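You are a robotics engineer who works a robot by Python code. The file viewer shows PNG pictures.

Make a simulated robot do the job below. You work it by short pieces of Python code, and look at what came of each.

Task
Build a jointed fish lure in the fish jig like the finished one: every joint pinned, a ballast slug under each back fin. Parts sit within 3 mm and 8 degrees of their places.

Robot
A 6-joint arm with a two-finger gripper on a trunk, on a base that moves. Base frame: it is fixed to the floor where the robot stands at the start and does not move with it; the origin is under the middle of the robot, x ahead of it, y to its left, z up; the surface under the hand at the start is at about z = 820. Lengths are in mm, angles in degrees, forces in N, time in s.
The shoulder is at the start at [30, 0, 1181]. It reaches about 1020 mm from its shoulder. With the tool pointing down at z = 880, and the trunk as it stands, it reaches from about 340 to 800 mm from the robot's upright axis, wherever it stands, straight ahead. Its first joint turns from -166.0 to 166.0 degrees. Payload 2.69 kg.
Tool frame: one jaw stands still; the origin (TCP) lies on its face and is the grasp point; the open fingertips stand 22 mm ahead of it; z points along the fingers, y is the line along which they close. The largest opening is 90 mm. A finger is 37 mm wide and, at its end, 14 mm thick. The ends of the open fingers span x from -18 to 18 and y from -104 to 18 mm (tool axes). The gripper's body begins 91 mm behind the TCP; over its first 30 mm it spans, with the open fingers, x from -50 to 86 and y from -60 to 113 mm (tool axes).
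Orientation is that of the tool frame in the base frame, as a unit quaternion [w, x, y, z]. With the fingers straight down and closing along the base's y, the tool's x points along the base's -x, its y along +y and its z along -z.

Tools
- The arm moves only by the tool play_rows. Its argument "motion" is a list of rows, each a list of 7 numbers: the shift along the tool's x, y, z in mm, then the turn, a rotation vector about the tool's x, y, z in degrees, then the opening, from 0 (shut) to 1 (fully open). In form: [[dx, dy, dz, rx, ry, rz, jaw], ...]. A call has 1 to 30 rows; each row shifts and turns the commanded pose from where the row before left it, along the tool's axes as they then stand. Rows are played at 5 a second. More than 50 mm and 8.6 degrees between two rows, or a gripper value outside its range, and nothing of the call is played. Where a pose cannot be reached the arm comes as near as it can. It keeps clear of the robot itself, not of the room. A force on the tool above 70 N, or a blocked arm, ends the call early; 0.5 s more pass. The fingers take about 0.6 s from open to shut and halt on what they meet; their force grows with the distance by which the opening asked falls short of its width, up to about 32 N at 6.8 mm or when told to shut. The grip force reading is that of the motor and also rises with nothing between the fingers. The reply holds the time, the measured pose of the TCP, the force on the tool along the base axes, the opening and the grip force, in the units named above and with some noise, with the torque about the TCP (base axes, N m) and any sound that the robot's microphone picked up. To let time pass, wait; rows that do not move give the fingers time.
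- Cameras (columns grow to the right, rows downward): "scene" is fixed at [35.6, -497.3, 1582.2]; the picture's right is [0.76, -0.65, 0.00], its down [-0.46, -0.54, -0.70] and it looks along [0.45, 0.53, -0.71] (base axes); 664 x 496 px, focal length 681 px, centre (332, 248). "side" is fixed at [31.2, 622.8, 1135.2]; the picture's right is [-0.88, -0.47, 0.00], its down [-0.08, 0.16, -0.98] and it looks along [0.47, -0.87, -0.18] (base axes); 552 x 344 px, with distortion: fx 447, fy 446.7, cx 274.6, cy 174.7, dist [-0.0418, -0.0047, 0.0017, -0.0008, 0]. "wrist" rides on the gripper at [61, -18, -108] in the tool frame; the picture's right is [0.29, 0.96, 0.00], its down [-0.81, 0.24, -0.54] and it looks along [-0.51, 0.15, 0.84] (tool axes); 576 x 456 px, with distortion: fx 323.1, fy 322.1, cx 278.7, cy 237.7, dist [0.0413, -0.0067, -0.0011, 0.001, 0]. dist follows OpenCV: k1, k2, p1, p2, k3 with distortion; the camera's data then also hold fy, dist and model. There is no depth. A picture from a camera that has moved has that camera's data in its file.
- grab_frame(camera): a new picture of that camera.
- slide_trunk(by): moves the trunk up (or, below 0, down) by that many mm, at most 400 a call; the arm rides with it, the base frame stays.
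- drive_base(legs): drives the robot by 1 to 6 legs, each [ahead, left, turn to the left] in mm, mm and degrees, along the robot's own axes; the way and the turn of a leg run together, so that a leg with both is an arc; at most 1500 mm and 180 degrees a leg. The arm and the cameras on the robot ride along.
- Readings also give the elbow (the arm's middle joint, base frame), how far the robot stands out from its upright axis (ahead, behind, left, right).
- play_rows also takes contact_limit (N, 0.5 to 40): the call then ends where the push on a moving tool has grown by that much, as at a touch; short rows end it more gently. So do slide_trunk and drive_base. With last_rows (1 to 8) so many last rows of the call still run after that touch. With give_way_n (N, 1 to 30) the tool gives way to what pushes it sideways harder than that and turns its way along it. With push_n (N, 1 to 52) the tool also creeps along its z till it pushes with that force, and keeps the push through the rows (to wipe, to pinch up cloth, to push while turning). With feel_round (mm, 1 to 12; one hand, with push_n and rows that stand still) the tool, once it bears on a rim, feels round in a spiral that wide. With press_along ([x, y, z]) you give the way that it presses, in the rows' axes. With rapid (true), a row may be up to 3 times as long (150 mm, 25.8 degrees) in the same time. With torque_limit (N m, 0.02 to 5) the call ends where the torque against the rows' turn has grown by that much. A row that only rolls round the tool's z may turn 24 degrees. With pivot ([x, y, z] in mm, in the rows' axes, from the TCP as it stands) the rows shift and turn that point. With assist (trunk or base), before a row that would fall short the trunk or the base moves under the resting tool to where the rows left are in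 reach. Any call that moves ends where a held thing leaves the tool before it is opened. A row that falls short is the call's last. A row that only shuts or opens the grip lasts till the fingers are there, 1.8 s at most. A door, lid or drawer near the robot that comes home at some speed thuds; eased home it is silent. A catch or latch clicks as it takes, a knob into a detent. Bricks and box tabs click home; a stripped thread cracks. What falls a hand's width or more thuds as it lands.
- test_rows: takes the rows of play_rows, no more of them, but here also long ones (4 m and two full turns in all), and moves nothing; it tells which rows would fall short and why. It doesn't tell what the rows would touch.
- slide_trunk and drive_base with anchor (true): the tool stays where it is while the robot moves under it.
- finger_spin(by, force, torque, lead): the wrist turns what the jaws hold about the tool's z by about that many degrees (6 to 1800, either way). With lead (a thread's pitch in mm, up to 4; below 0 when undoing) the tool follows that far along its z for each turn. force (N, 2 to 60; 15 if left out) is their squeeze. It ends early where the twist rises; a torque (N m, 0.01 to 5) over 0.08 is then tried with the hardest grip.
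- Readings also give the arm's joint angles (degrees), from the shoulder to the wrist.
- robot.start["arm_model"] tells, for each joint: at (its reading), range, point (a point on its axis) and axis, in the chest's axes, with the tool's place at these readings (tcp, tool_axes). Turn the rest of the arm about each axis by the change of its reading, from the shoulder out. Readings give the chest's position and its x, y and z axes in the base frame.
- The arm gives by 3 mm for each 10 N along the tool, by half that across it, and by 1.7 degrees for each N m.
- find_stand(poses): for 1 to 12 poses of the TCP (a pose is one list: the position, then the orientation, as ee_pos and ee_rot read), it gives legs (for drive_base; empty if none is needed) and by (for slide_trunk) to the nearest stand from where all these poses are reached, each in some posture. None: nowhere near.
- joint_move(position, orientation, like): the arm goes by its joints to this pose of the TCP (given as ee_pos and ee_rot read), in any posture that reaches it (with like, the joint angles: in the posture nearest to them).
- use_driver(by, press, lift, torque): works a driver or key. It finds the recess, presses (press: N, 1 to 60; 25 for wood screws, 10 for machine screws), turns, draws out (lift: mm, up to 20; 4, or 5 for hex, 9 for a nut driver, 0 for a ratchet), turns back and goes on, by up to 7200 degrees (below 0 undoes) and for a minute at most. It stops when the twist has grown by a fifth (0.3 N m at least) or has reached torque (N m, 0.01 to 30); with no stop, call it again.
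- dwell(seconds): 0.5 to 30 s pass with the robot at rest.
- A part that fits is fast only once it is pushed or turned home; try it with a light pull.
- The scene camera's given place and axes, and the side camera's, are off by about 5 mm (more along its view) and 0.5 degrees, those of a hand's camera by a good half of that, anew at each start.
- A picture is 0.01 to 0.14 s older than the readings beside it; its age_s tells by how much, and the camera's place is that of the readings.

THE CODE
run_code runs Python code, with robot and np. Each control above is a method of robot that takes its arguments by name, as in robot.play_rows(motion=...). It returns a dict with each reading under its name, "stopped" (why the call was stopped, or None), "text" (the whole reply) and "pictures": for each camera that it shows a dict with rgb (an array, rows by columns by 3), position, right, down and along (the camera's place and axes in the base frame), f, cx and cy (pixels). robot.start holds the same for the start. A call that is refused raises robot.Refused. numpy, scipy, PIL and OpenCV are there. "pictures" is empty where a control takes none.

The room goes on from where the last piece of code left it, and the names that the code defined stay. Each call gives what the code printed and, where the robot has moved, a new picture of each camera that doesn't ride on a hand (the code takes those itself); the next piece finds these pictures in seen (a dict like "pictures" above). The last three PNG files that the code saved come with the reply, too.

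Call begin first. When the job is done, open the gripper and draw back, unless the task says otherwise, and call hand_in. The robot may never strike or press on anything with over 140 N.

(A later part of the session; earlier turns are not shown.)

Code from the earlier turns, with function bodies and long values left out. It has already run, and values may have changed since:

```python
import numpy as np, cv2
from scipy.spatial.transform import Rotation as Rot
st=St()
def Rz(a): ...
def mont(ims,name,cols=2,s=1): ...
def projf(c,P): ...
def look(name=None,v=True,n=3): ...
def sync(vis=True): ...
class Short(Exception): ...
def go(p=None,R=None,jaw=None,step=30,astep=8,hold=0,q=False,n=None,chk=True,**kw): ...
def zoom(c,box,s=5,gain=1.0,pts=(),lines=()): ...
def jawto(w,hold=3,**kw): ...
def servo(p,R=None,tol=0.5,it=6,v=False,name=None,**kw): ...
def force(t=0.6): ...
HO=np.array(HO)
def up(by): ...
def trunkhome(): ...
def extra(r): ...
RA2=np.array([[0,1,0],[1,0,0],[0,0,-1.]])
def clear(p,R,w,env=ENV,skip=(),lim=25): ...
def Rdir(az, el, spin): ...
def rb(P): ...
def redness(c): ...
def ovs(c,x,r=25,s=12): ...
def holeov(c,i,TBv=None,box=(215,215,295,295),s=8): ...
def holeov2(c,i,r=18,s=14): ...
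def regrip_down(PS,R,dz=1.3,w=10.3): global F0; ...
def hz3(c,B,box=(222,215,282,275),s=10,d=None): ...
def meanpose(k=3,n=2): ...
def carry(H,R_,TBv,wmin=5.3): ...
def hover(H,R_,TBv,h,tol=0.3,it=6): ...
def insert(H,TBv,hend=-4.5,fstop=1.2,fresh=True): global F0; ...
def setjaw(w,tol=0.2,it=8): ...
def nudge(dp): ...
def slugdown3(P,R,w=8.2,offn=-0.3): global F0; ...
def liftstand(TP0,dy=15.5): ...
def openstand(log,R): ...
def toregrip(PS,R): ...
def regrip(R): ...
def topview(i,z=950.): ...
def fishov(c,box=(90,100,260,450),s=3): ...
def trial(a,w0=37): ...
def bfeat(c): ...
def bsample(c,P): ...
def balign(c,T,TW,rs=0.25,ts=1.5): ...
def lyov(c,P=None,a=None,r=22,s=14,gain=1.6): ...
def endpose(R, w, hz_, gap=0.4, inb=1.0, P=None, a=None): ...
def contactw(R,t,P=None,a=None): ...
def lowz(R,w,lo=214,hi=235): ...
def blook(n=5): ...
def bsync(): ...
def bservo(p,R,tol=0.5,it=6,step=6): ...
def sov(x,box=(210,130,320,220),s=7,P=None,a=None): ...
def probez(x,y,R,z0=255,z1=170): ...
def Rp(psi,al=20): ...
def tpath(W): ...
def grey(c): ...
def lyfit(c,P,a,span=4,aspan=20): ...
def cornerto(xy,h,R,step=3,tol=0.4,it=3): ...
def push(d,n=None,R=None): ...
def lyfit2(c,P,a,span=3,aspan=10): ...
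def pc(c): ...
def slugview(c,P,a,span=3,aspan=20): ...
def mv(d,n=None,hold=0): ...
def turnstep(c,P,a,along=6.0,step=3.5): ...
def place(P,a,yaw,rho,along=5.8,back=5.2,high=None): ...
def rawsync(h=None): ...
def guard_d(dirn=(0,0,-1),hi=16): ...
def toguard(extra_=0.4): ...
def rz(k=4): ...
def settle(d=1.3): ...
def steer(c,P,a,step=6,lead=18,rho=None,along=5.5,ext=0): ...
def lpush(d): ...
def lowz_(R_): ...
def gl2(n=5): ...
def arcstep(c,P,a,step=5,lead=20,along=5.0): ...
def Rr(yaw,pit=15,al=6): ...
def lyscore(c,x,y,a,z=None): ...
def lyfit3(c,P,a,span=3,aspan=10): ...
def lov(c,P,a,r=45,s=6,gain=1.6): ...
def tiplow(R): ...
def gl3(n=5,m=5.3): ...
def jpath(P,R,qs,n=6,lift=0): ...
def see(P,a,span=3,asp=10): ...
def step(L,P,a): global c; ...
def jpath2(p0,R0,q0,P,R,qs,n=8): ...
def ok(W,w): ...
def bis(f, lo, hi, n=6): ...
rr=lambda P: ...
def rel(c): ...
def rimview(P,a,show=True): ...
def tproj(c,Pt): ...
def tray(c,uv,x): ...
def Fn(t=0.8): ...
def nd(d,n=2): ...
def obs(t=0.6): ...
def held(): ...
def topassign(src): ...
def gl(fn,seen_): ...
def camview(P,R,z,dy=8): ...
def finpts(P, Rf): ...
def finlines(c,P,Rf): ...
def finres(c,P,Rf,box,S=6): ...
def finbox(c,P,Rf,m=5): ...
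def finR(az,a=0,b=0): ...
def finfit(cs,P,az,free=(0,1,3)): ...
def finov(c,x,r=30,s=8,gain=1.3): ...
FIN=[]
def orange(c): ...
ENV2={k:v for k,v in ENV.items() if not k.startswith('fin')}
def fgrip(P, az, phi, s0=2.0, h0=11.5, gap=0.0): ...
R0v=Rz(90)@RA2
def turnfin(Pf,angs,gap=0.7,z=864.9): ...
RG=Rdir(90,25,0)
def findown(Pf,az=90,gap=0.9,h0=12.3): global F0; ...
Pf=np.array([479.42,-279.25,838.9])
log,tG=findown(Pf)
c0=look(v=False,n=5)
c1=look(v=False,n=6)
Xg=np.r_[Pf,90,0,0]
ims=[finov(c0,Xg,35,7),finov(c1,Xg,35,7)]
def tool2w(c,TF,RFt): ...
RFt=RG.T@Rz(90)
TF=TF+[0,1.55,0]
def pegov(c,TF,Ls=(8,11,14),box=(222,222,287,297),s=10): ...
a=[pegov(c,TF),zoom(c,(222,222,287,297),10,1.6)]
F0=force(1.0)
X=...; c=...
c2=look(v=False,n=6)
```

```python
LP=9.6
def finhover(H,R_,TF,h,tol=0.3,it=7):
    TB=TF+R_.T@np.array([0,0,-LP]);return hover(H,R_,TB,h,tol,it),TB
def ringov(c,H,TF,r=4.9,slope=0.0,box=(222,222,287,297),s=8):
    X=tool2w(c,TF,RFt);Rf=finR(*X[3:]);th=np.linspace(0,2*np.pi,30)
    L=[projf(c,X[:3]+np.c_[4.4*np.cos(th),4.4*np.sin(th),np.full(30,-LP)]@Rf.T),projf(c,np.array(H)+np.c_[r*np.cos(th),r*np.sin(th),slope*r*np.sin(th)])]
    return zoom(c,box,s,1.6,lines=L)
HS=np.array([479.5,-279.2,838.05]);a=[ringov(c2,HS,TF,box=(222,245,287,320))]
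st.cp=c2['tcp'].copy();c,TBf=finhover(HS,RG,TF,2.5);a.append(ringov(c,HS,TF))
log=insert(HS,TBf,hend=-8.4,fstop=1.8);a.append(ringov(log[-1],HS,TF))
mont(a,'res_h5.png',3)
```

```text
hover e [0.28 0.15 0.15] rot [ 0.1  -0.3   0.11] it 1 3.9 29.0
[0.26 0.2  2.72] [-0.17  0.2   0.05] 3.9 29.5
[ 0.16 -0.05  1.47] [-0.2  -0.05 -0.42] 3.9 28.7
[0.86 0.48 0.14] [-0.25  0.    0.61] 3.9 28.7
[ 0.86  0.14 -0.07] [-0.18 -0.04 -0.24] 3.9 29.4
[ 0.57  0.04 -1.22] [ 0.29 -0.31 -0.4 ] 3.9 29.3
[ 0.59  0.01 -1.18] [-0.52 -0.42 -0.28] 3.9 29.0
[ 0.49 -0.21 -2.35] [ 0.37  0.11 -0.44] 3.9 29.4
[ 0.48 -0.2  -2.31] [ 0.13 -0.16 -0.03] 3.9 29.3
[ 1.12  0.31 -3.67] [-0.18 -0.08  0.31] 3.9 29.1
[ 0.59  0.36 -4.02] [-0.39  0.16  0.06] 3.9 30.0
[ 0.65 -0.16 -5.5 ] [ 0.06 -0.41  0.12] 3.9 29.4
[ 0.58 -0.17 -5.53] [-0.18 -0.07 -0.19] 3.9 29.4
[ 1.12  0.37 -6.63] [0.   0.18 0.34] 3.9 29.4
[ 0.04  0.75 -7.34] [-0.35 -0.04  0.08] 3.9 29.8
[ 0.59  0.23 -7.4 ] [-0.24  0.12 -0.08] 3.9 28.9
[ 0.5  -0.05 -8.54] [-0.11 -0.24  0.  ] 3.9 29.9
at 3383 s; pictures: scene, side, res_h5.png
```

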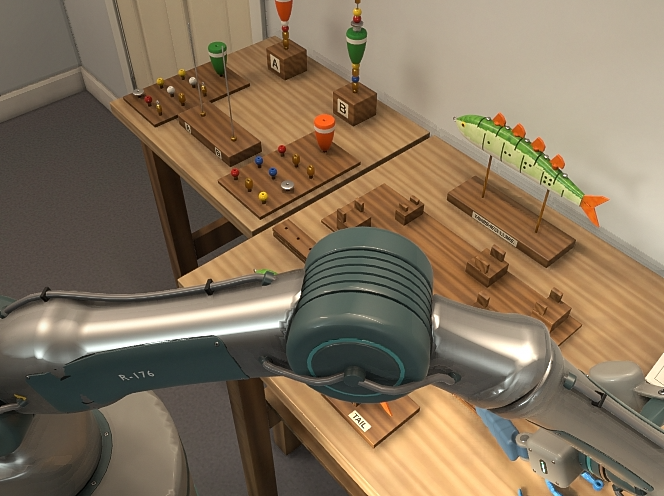

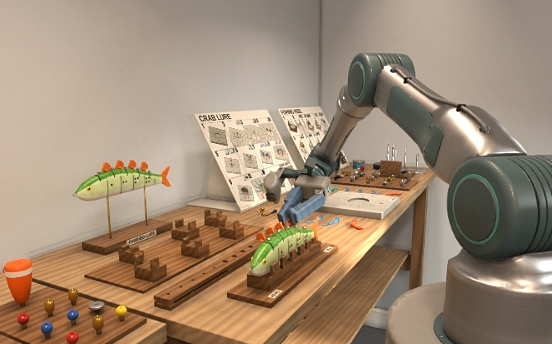

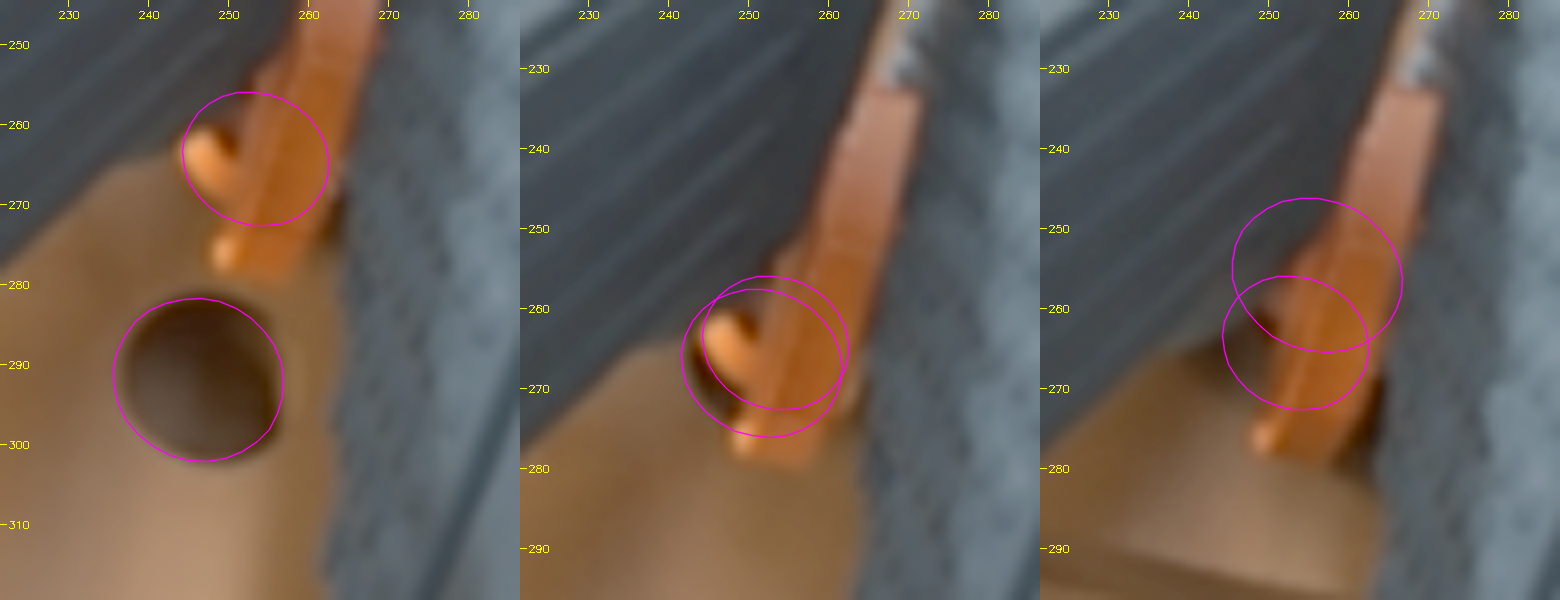

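```python
jawto(13,hold=2,q=True);c=look(v=False,n=5);X,e=finfit([c],Pf,90,(0,1,3));print(X,e);ims=[finov(c,X,35,7)]
t,_=fgrip(Pf,90,25,5.5,12.5,0.3);st.cp=c['tcp'].copy();go(st.cp+[0.8,0,0.6],n=2,q=True,contact_limit=3)
c=servo(t+[0.3,0,0.2],RG,tol=(0.35,0.35,0.4),contact_limit=3,it=8);c=look(v=False,n=6);X,e=finfit([c],Pf,90,(0,1,3));print(X,e,c['tcp']-t);ims.append(finov(c,X,35,7));ims.append(finov(c,np.r_[Pf,90,0,0],35,7))
mont(ims,'res_h6.png',3)
```

```text
[ 479.58 -280.26  838.9    89.95    0.      0.  ] 0.291
servo [ 481.83 -282.23  863.24] e [0.01 0.02 0.12] rot [ 0.07 -0.05  0.1 ] n 35 102 sd 0.19 it 1 F [-0.42, 0.32, -0.11] w 12.8
[ 479.27 -280.08  838.9    89.77    0.      0.  ] 0.277 [0.33 0.07 0.32]
at 3386 s; pictures: scene, side, res_h6.png
```

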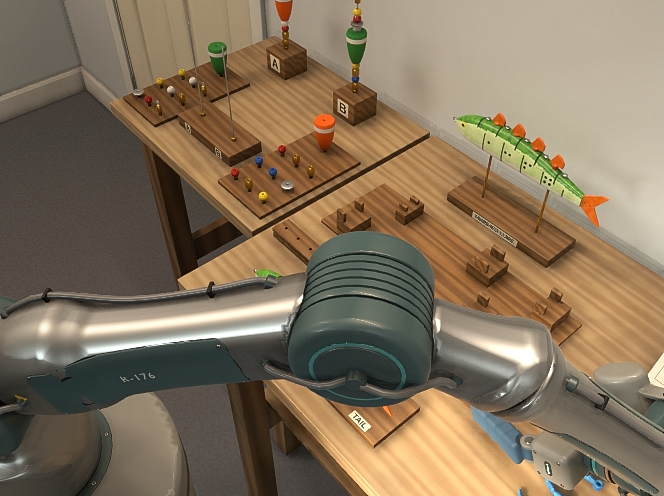

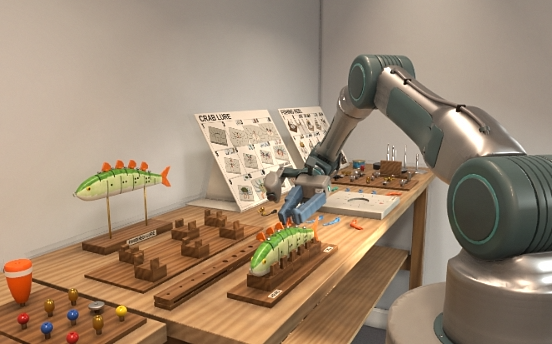

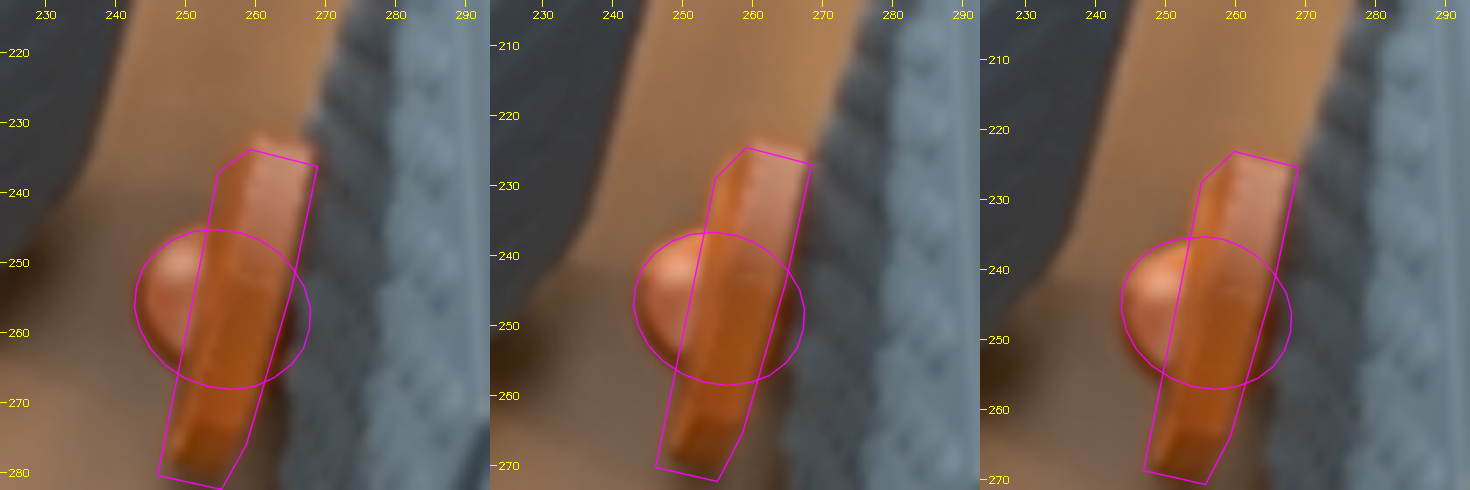

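```python
def fingrab(Pf,t):
    global F0
    F0=force(0.8);c=look(v=False,n=3);st.cp=c['tcp'].copy();go([t[0]-0.45,st.cp[1],st.cp[2]],n=1,hold=1,q=True,contact_limit=3);c0=look(v=False,n=5)
    r=jawto(0,hold=2,q=True);c1=look(v=False,n=8);print(c0['tcp']-t,c1['tcp']-t,(force(0.6)-F0).round(1),st.last['gripper_width'],st.last['grip_force'])
    TF=c1['tR'].T@(Pf-c1['tcp']);print('TF raw',TF);TF[1]=-1.03
    for s_ in (1.5,2.5,3,3,3):
        up(s_);F=force(0.5)-F0
        if np.linalg.norm(F)>6: raise Short('fin sticks')
    c=look(v=False,n=8);print(c['tcp']-t,F.round(1),st.last['gripper_width'],st.last['grip_force']);st.cp=c['tcp'].copy();return TF,c
TF,c=fingrab(Pf,t)
mont([pegov(c,TF,(LP,),box=(227,212,287,287)),zoom(c,(227,212,287,287),10,1.6)],'res_h7.png',2)
print(c['tR']@(np.array([-15.7,0.2,22])-TF))
```

```text
[-0.68  0.75 -0.01] [-0.7   0.78 -0.01] [0.4 1.1 1.8] 4.2 29.3
TF raw [-20.85  -1.41  12.12]
[-0.62  0.53 13.12] [0.  0.1 0.2] 4.2 29.5
[ 1.22 11.13  0.5 ]
at 3395 s; pictures: scene, side, res_h7.png
```

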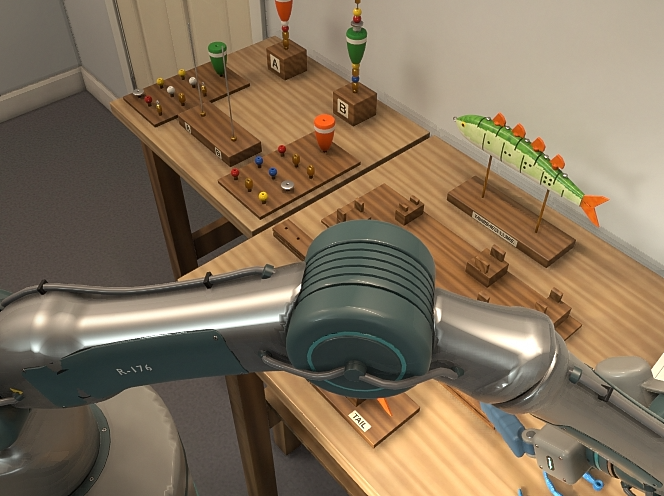

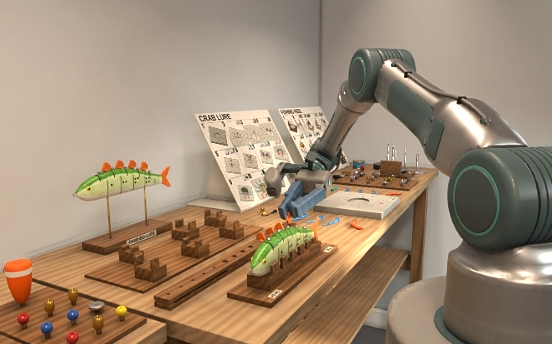

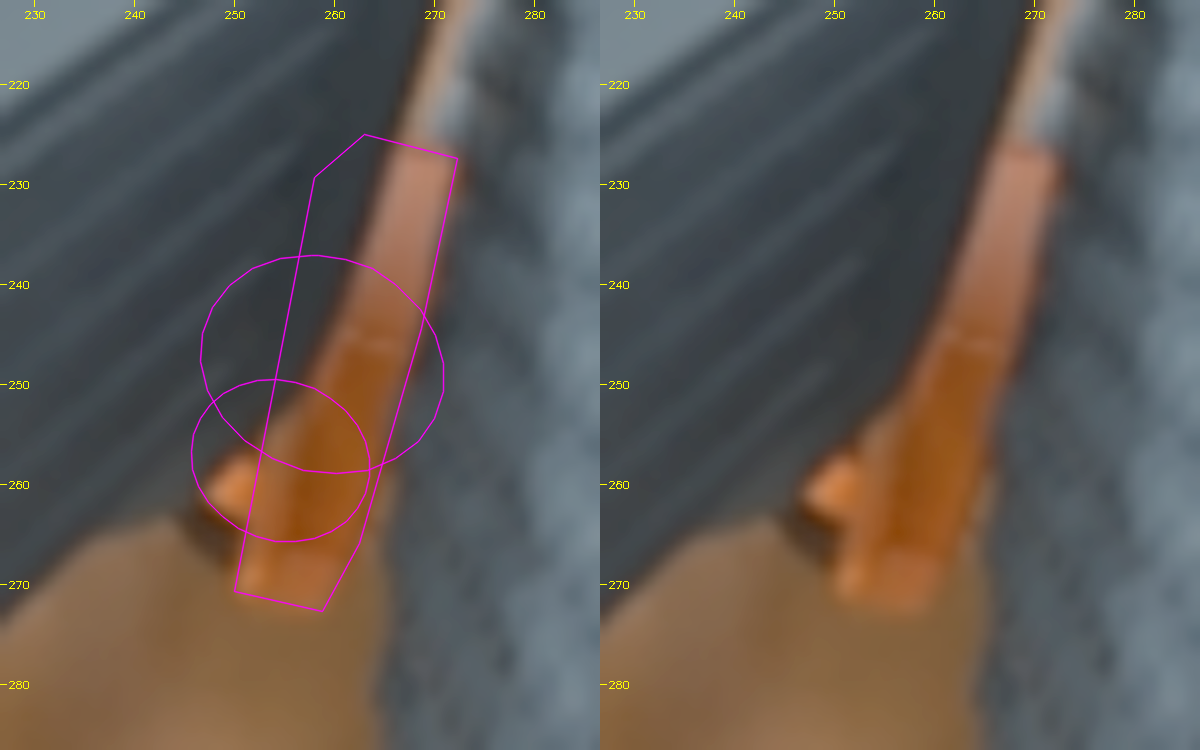

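```python
SL=[-0.08,0.08,0.25,0.36];ZB=[907,907,902.5,892.5]
RP=Rdir(90.5,25,0);i=3;H=np.array(HO[i]);TBf=TF+RG.T@np.array([0,0,-LP])
pfin=np.r_[H[:2],ZB[i]]-RP@TF;print(pfin,[x for x in clear(pfin,RP,4,ENV2,lim=15)])
print(tpath([((st.cp[0],st.cp[1],955),RG),((440,pfin[1],955),RP),(pfin+[0,0,30],RP),(pfin,RP)]))
p=carry(H,RP,TBf,wmin=3.0)
go(p+[0,0,14],step=10,q=True,hold=1,contact_limit=3)
c=hover(H,RP,TBf,6.0);BXF=(222,217,287,297)
a=[ringov(c,H,TF,4.75,SL[i],BXF)]
log=insert(H,TBf,hend=3.2);a.append(ringov(log[-1],H,TF,4.75,SL[i],BXF))
mont(a,'res_h8.png',2)
```

```text
[ 376.46 -120.71  916.52] [('fixed', 'fish', 0.1), ('fixed', 'fish2', -7.1), ('fixedback', 'fish', 7.9), ('fixedback', 'fish2', 0.4), ('moving', 'fish2', 3.2), ('box', 'tail', 11.4)]
([1, 2, 3, 4], 'every row is in reach')
up 4.2 29.5 | turn 4.2 29.0 | over 4.2 29.3 | hover e [0.63 0.36 0.12] rot [0.05 0.   0.01] it 5 4.2 29.6
[-0.73  0.54  4.89] [ 0.03 -0.61 -0.5 ] 4.2 29.9
[-0.37  0.43  3.62] [-0.14 -0.41 -0.04] 4.2 29.7
at 3411 s; pictures: scene, side, res_h8.png
```

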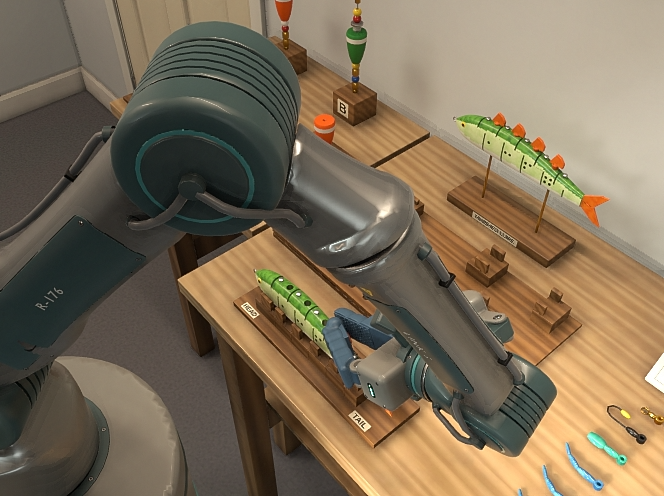

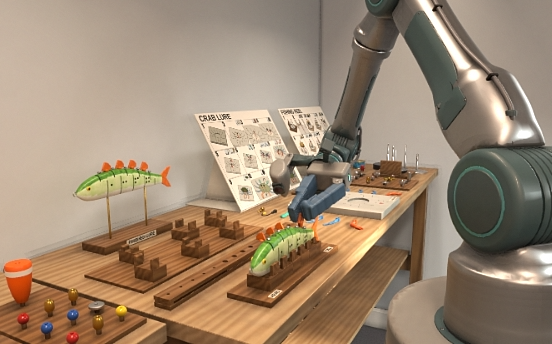

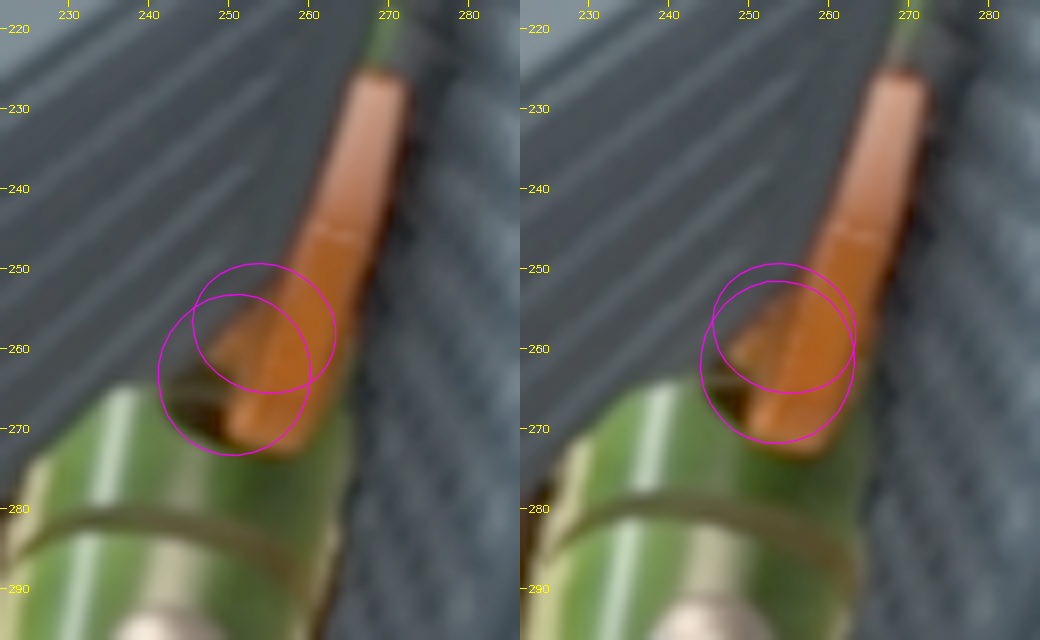

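```python
nudge(np.array([0.35,-0.4,0]))
log=insert(H,TBf,hend=-5.5,fstop=1.8);print(st.last['text'][-150:])
mont([ringov(c,H,TF,4.75,SL[i],BXF) for c in (log[len(log)//2],log[-1])],'res_h9.png',2)
```

```text
[-0.34 -0.91  2.23] [-0.16  0.23 -0.16] 4.2 29.2
[-0.29 -0.76  1.11] [0.07 0.26 0.23] 4.2 29.5
[-0.29 -0.77  1.09] [ 0.06 -0.01 -0.18] 4.2 29.2
[-0.25 -0.62  0.08] [-0.06  0.38 -0.27] 4.2 29.1
[-0.28 -0.24 -0.49] [-0.67  0.41 -0.71] 4.2 29.0
[-0.25 -0.15 -1.73] [ 0.16 -0.18 -0.18] 4.2 29.7
[-0.26 -0.17 -1.76] [0.11 0.23 0.07] 4.2 29.6
[-0.26  0.01 -2.69] [-0.23  0.09 -0.17] 4.2 29.3
[-0.2   0.16 -3.7 ] [-0.09  0.17  0.09] 4.2 29.2
[-0.18  0.14 -3.67] [0.28 0.18 0.01] 4.2 29.1
[-0.76 -0.41 -4.77] [0.08 0.1  0.4 ] 4.2 29.6
[-0.7  -0.39 -5.46] [-0.2   0.02  1.26] 4.2 29.8
osition: [1.2, -0.9, 1004.2]
chest axes: [[0.571, 0.8209, 0.0], [-0.8209, 0.571, 0.0026], [0.0021, -0.0015, 1.0]]
stops so far: 1, the hardest at 81 N
at 3426 s; pictures: scene, side, res_h9.png
```

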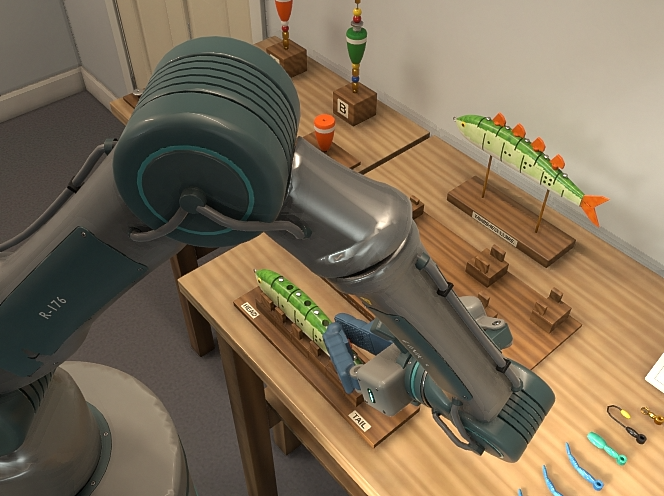

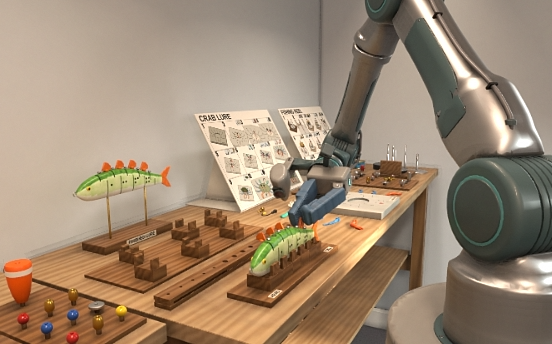

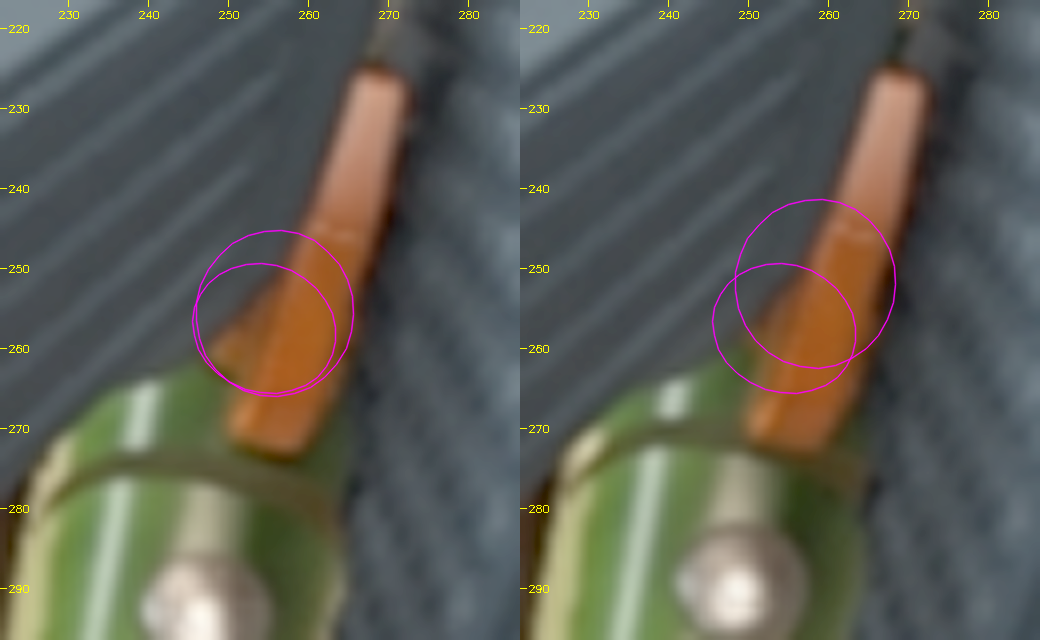

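```python
def pstep(d):
    up(d);ex=extra(st.last);F=force(0.5)-F0;c=look(v=False,n=3);e=c['tcp']+c['tR']@TBf-H;print(d,e,F.round(1),st.last['gripper_width'],ex,extra(st.last));return F,c
cs=[]
for k in range(6):
    F,c=pstep(-0.6);cs.append(c)
    if F[2]>7: break
mont([ringov(c,H,TF,4.75,SL[i],BXF) for c in (cs[0],cs[-1])],'res_i1.png',2)
```

```text
-0.6 [-0.74 -0.4  -5.65] [-0.1 -0.3  1.4] 4.2 [] []
-0.6 [-0.66 -0.41 -5.5 ] [-0.4  0.   4.6] 4.2 ['heard: snap'] []
-0.6 [-0.63 -0.4  -5.47] [-0.6  0.6  7.9] 4.2 [] []
at 3429 s; pictures: scene, side, res_i1.png
```

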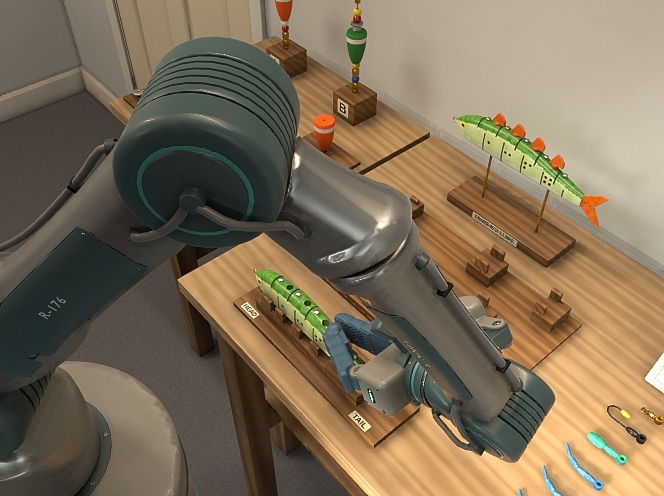

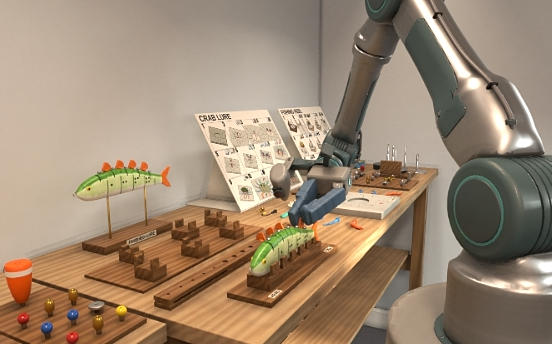

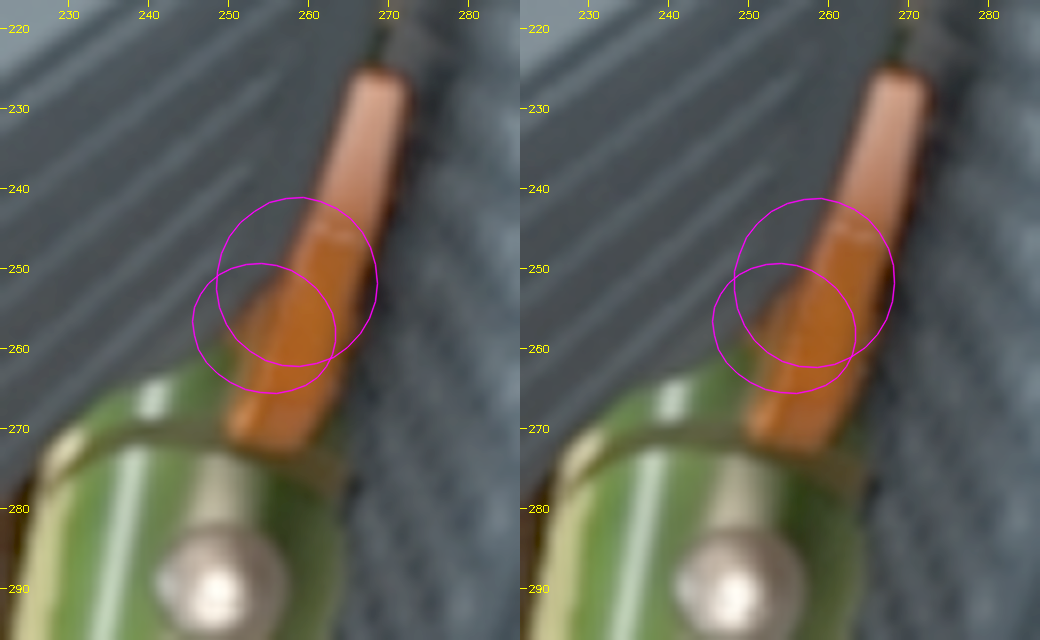

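```python
cs=[]
for d in (1.0,1.0,0.8,0.8):
    F,c=pstep(d);cs.append(c)
    if F[2]<-1.5: break
mont([zoom(c,(222,250,287,310),7,1.6) for c in cs],'res_i2.png',4)
n_=len(cs)
for d in (0.8,0.8)[:max(0,n_-2)]: F,c=pstep(-d)
```

```text
1.0 [-0.62 -0.43 -5.32] [-0.6  0.4  4.7] 4.2 [] []
1.0 [-0.51 -0.23 -4.47] [0.1 0.9 3.8] 4.2 [] []
0.8 [-0.54 -0.05 -4.03] [0.2 0.3 2.9] 4.2 [] []
0.8 [-0.52 -0.01 -3.96] [0.1 0.2 0.4] 4.2 [] []
-0.8 [-0.52  0.01 -4.03] [-0.  -0.4  0.4] 4.2 [] []
-0.8 [-0.54  0.02 -4.1 ] [-0.1  0.3  3.7] 4.2 [] []
at 3435 s; pictures: scene, side, res_i2.png
```

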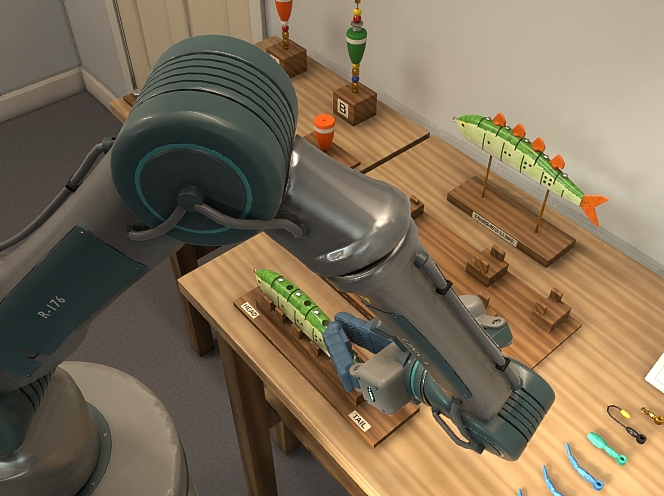

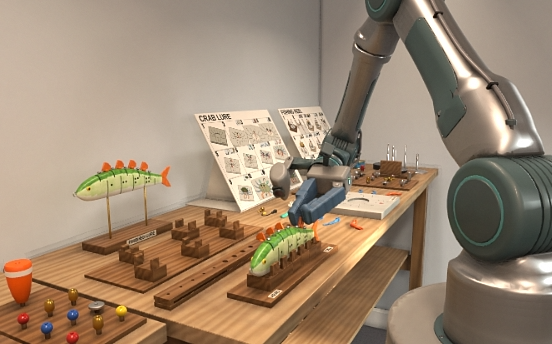

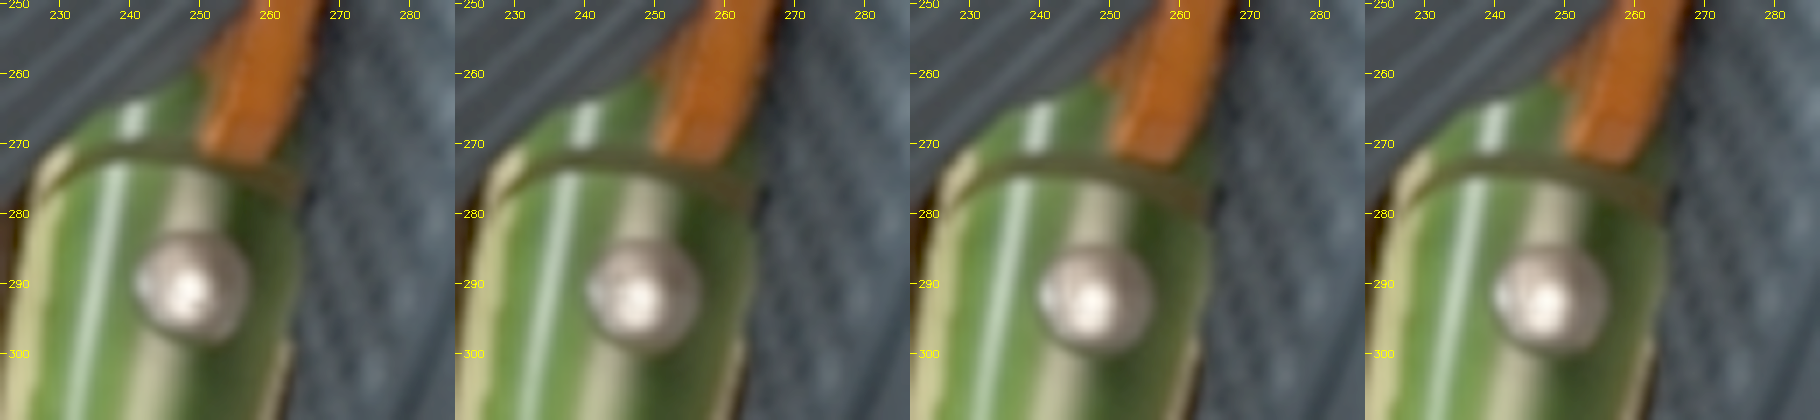

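```python
cs=[];tot=0
for d in (0.8,0.8,0.7,0.7):
    F,c=pstep(d);cs.append(c);tot+=d
    if F[2]<-1.2: break
mont([zoom(c,(222,250,287,310),7,1.6) for c in cs],'res_i3.png',4)
for k in range(6):
    F,c=pstep(-0.6)
    if F[2]>0.5: break
```

```text
0.8 [-0.53  0.03 -4.09] [-0.4  0.   3.8] 4.2 [] []
0.8 [-0.49  0.05 -4.  ] [0.1 0.1 0.8] 4.2 [] []
0.7 [-0.38  0.23 -3.36] [-0.5  0.  -2.2] 4.2 [] []
-0.6 [-0.41  0.27 -3.3 ] [-0.2  0.1 -1.8] 4.2 [] []
-0.6 [-0.17 -0.06 -3.86] [-0.8  1.7 -0.3] 4.2 [] []
-0.6 [-0.18 -0.03 -3.99] [-0.9  0.8  4.4] 4.2 [] []
at 3441 s; pictures: scene, side, res_i3.png
```

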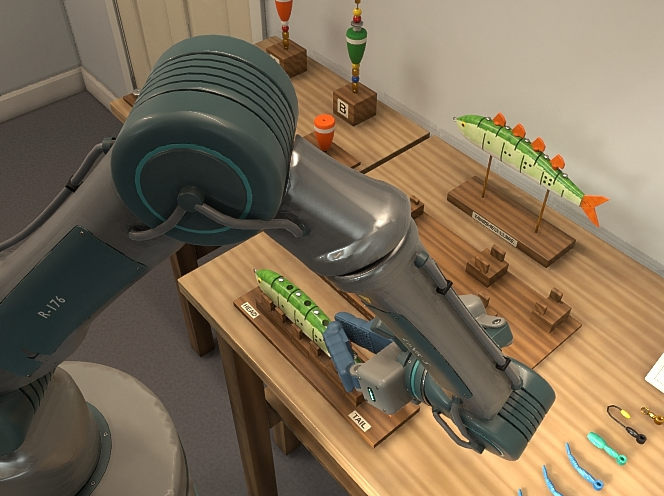

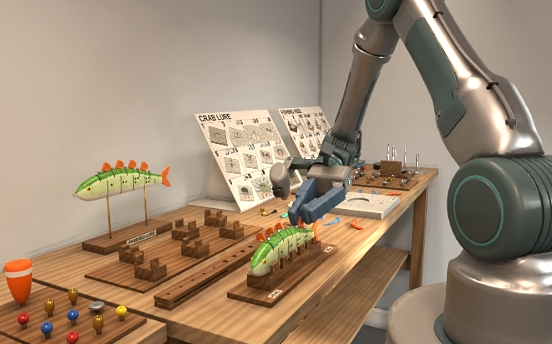

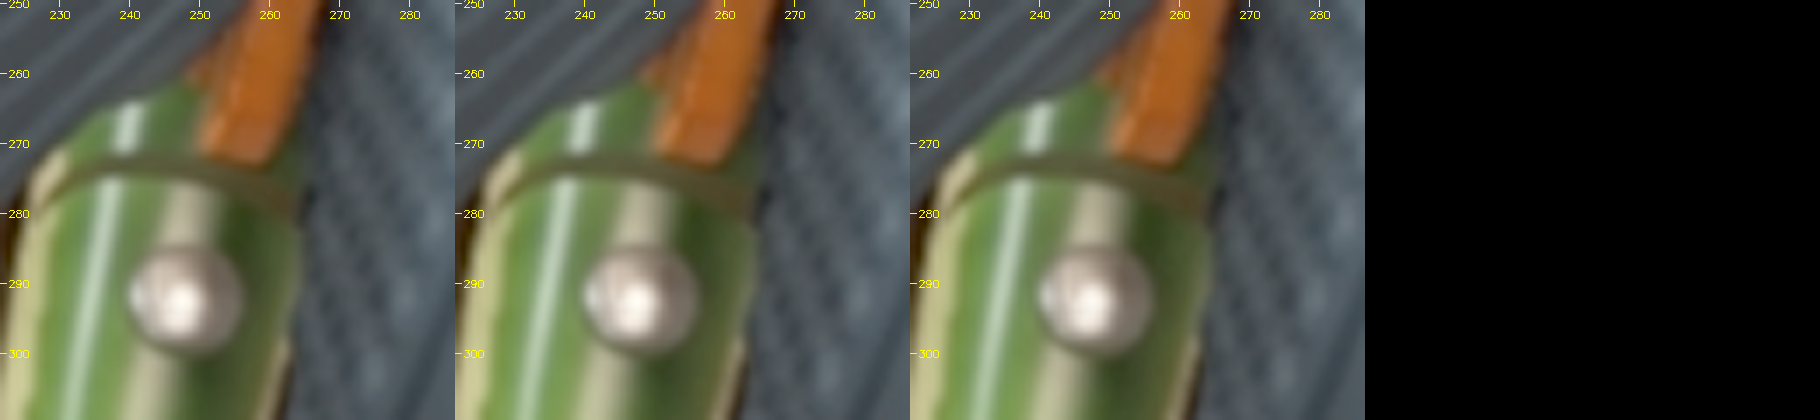

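```python
def finrelease():
    for k in range(5):
        F=force(0.5)-F0
        if F[2]<2.0: break
        up(0.6)
    jawto(13,hold=2,q=True);c=look(v=False,n=3);st.cp=c['tcp'].copy();go(st.cp+[1.5,0,1.0],n=2,hold=1,q=True,contact_limit=4);up(3);up(3);c=look(v=False,n=6);up(30);sync();trunkhome();return c
c=finrelease();Xn=np.r_[HO[3][:2],893.3,90.5,0,0];X,e=finfit([c],Xn[:3],90.5,(0,1,3));print(X,e)
a=[finov(c,Xn,35,7)]
def startturn(i):
    global F0,ims
    Pf=FIN[i][:3].copy();go([st.cp[0],st.cp[1],965],q=True);jawto(24,q=True)
    W=[((440,(st.cp[1]+Pf[1])/2,975),Rdir(90,60,0)),((Pf[0],Pf[1],965),RA2),((Pf[0],Pf[1]+3.5,925),R0v)];t_=tpath(W)
    if 'every row' not in t_[1]: raise Short(t_[1])
    for w_ in W: go(*w_,q=True,astep=6)
    sync();trunkhome();c=servo((Pf[0],Pf[1]+3.7,885),R0v,tol=0.8);c=look(n=6);return c
c=startturn(2);a.append(finov(c,FIN[2],35,7));mont(a,'res_i4.png',2)
```

```text
[ 374.87 -120.65  893.3    88.45    0.      0.  ] 0.285
servo [ 479.54 -233.76  884.4 ] e [-0.09 -0.65 -0.6 ] rot [-0.25 -0.26 -0.36] n 12 23 sd 0.28 it 1 F [-0.02, -0.02, -0.22] w 24.0
  loc n 17 22 32 sd [0.2  0.2  0.25] tcp [ 479.58 -233.73  884.39] -cp [-0.01 -0.3  -0.31] rot [-0.25 -0.27 -0.35]
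at 3459 s; pictures: scene, side, res_i4.png
```

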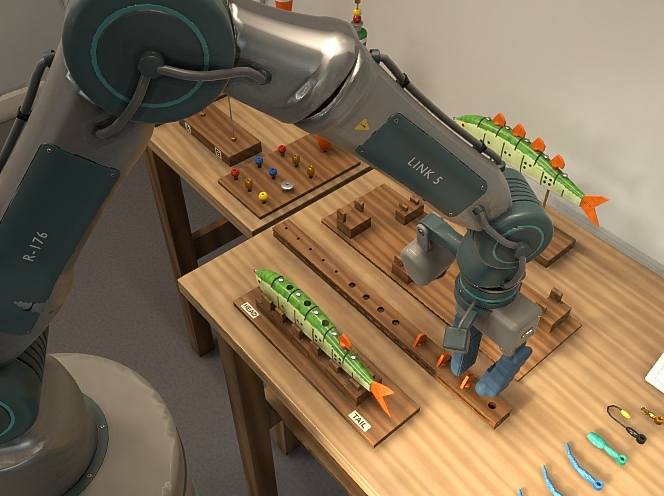

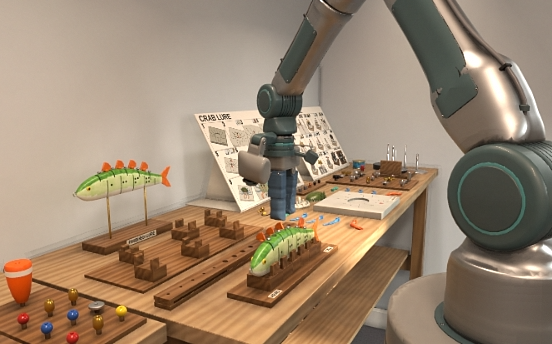

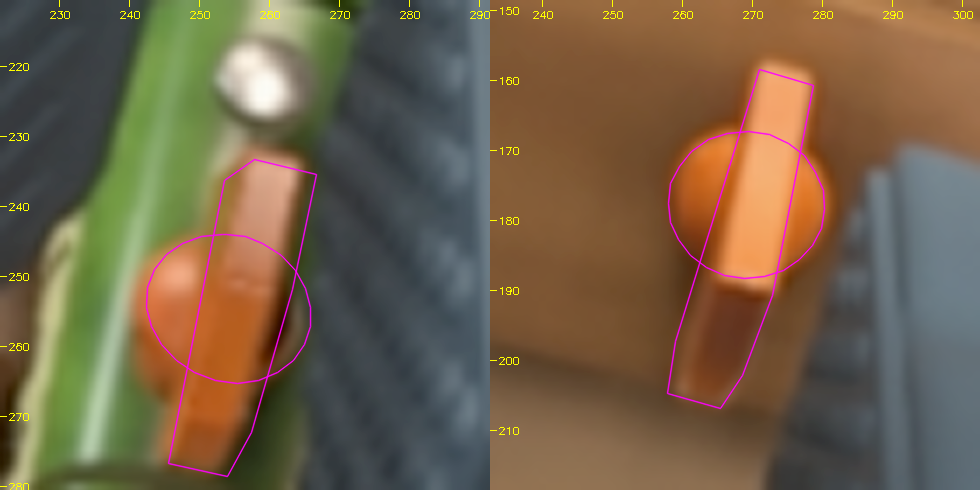

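```python
def doturn(Pf):
    global F0,ims
    F0=force(1.0);ims=[];c=look(v=False,n=3);st.cp=c['tcp'].copy()
    go([Pf[0],Pf[1]+3.6,872],R0v,step=4,hold=1,q=True,contact_limit=3);c=look(v=False,n=4)
    if st.last['stopped']: raise Short('touch')
    for s_ in (-2.5,-2.5,-np.clip(c['tcp'][2]-864.9-5,0.5,3)): up(s_)
    F=force(0.6)-F0;c=look(v=False,n=4);print(c['tcp'],F.round(1))
    if np.linalg.norm(F)>2: raise Short('touch')
    st.cp=c['tcp'].copy();turnfin(Pf,(90,72,54,36,18,0,-2.5),gap=0.6)
    go(st.cp+[1.2,0,0],n=2,q=True);up(22);c=look(v=False,n=5);ims.append(finov(c,np.r_[Pf,90,0,0],35,6));return c
def viewgrip(Pf):
    pG,_=fgrip(Pf,90,25,5.5,12.5);sync();W=[((st.cp[0],st.cp[1],950),st.cR),((pG[0]+3,pG[1]+40,950),RG),(pG+[8,58,38],RG),(pG+[3,0,25],RG)];t_=tpath(W)
    if 'every row' not in t_[1]: raise Short(t_[1])
    print([clear(p,RG,24,ENV2,lim=15) for p,_ in W[2:]])
    go(*W[0],q=True);go(*W[1],q=True,astep=5);sync();trunkhome()
    servo(W[2][0],RG,tol=2,contact_limit=4);cA=look(v=False,n=6);servo(W[3][0],RG,tol=1,contact_limit=4);cB=look(v=False,n=6)
    X,e=finfit([cA],Pf,91,(0,1,3));print(X,e,finfit([cB],Pf,91,(0,1,3)));return X,cA,cB
Pf=FIN[2][:3].copy();doturn(Pf);X,cA,cB=viewgrip(Pf)
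mont([ims[2],ims[-1]]+[finov(c,X,35,6) for c in (cA,cB)],'res_i5.png',4)
```

```text
[ 478.59 -233.21  864.28] [ 0.2 -0.3  0.1]
90 [-0.32 -0.55  0.09] [ 0.3 -0.  -0.1] 21
72 [ 0.65 -0.08 -0.34] [0.2 0.2 0.2] 11
54 [-1.77 -0.09  0.13] [ 0.5 -0.1 -0.2] 9
36 [0.54 0.82 0.21] [0.3 0.  0.2] 5
18 [0.31 0.31 0.  ] [ 0.5 -0.1 -0.3] 6
0 [ 1.13 -0.09  0.41] [ 0.2 -0.5 -0.3] 4
-2.5 [ 0.13  0.51 -1.34] [ 0.2 -0.6 -0.2] 3
[[], []]
servo [ 487.53 -182.38  901.54] e [-1.9  -0.58  0.61] rot [ 0.12  0.05 -0.02] n 115 89 sd 0.16 it 0 F [-0.03, -0.19, -0.39] w 24.0
servo [ 484.63 -240.15  887.99] e [ 0.21 -0.35  0.07] rot [0.04 0.09 0.04] n 69 101 sd 0.17 it 1 F [0.15, -0.19, 0.0] w 24.0
[ 479.08 -236.87  838.9    91.85    0.      0.  ] 0.074 (array([ 479.17, -237.36,  838.9 ,   92.64,    0.  ,    0.  ]), 0.154)
at 3491 s; pictures: scene, side, res_i5.png
```

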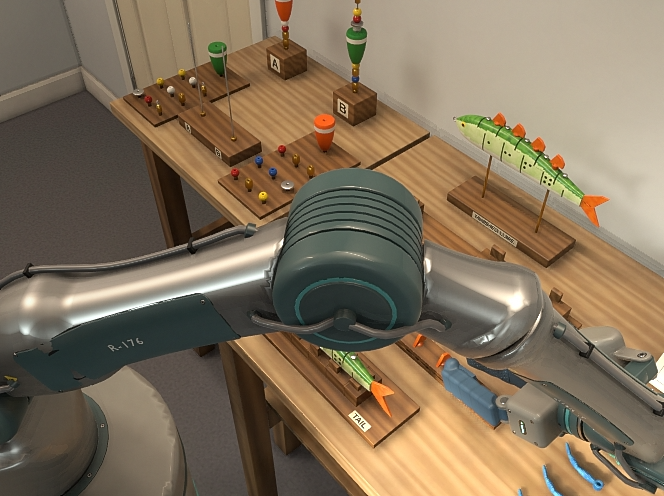

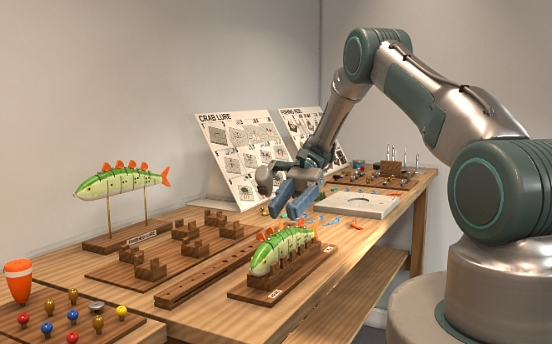

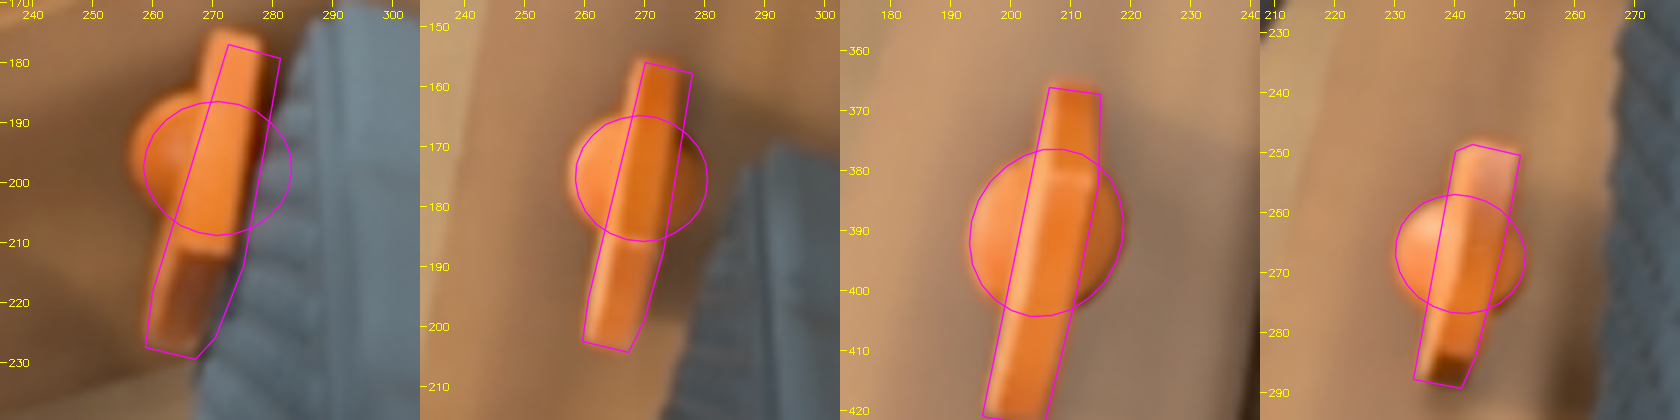

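```python
def findown(Pf,az=90,gap=0.9,h0=12.7,s0=5.5):
    global F0
    t,R=fgrip(Pf,az,25,s0,h0,gap);jawto(13,hold=1,q=True)
    c=servo(t+[0,0,18],R,tol=(0.35,0.4,0.9),contact_limit=4,it=10)
    F0=force(1.5);z=np.mean([c['tcp'][2],look(v=False)['tcp'][2]]);log=[c];s=''
    while z>t[2]+0.35:
        step=3 if z>t[2]+5 else (1.2 if z>t[2]+2.6 else 0.6);up(-step);F=force(0.5)-F0;c=look(v=False,n=3);log.append(c);z=0.4*(z-step)+0.6*c['tcp'][2]
        s+=' %.1f:%.1f'%(c['tcp'][2]-t[2],F[2])
        if np.linalg.norm(F)>1.4: break
    print(s,'| off',c['tcp']-t,F)
    if c['tcp'][2]>t[2]+1.5: raise Short('early touch')
    return log,fgrip(Pf,az,25,s0,h0,0.3)[0]
Pf=np.r_[X[:2]+[0.03,0],838.9];log,t=findown(Pf);a=[finov(log[-1],np.r_[Pf,X[3],0,0],37,10)[:750,:600]]
TF,c=fingrab(Pf,t)
mont(a+[pegov(c,TF,(LP,),box=(227,212,287,287))],'res_i6.png',2)
print(c['tR']@(np.array([-15.7,0.2,22])-TF))
```

```text
servo [ 481.69 -239.74  881.01] e [-0.12  0.13 -0.11] rot [0.12 0.15 0.03] n 56 79 sd 0.18 it 0 F [-0.16, 0.18, -0.02] w 12.9
 15.2:0.3 11.9:0.5 9.2:0.4 5.6:0.2 3.3:0.4 2.0:0.4 1.5:0.2 0.1:0.5 0.2:0.1 | off [-0.26 -0.49  0.21] [-0.23  0.3   0.11]
[-0.49  0.04  0.  ] [-0.11  0.07 -0.42] [ 1.3  0.1 -0. ] 3.9 29.4
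TF raw [-20.38  -1.91  12.66]
[-0.24 -0.3  12.73] [ 0.6 -0.1  0.2] 3.9 29.4
[ 1.14 10.45  0.31]
at 3513 s; pictures: scene, side, res_i6.png
```

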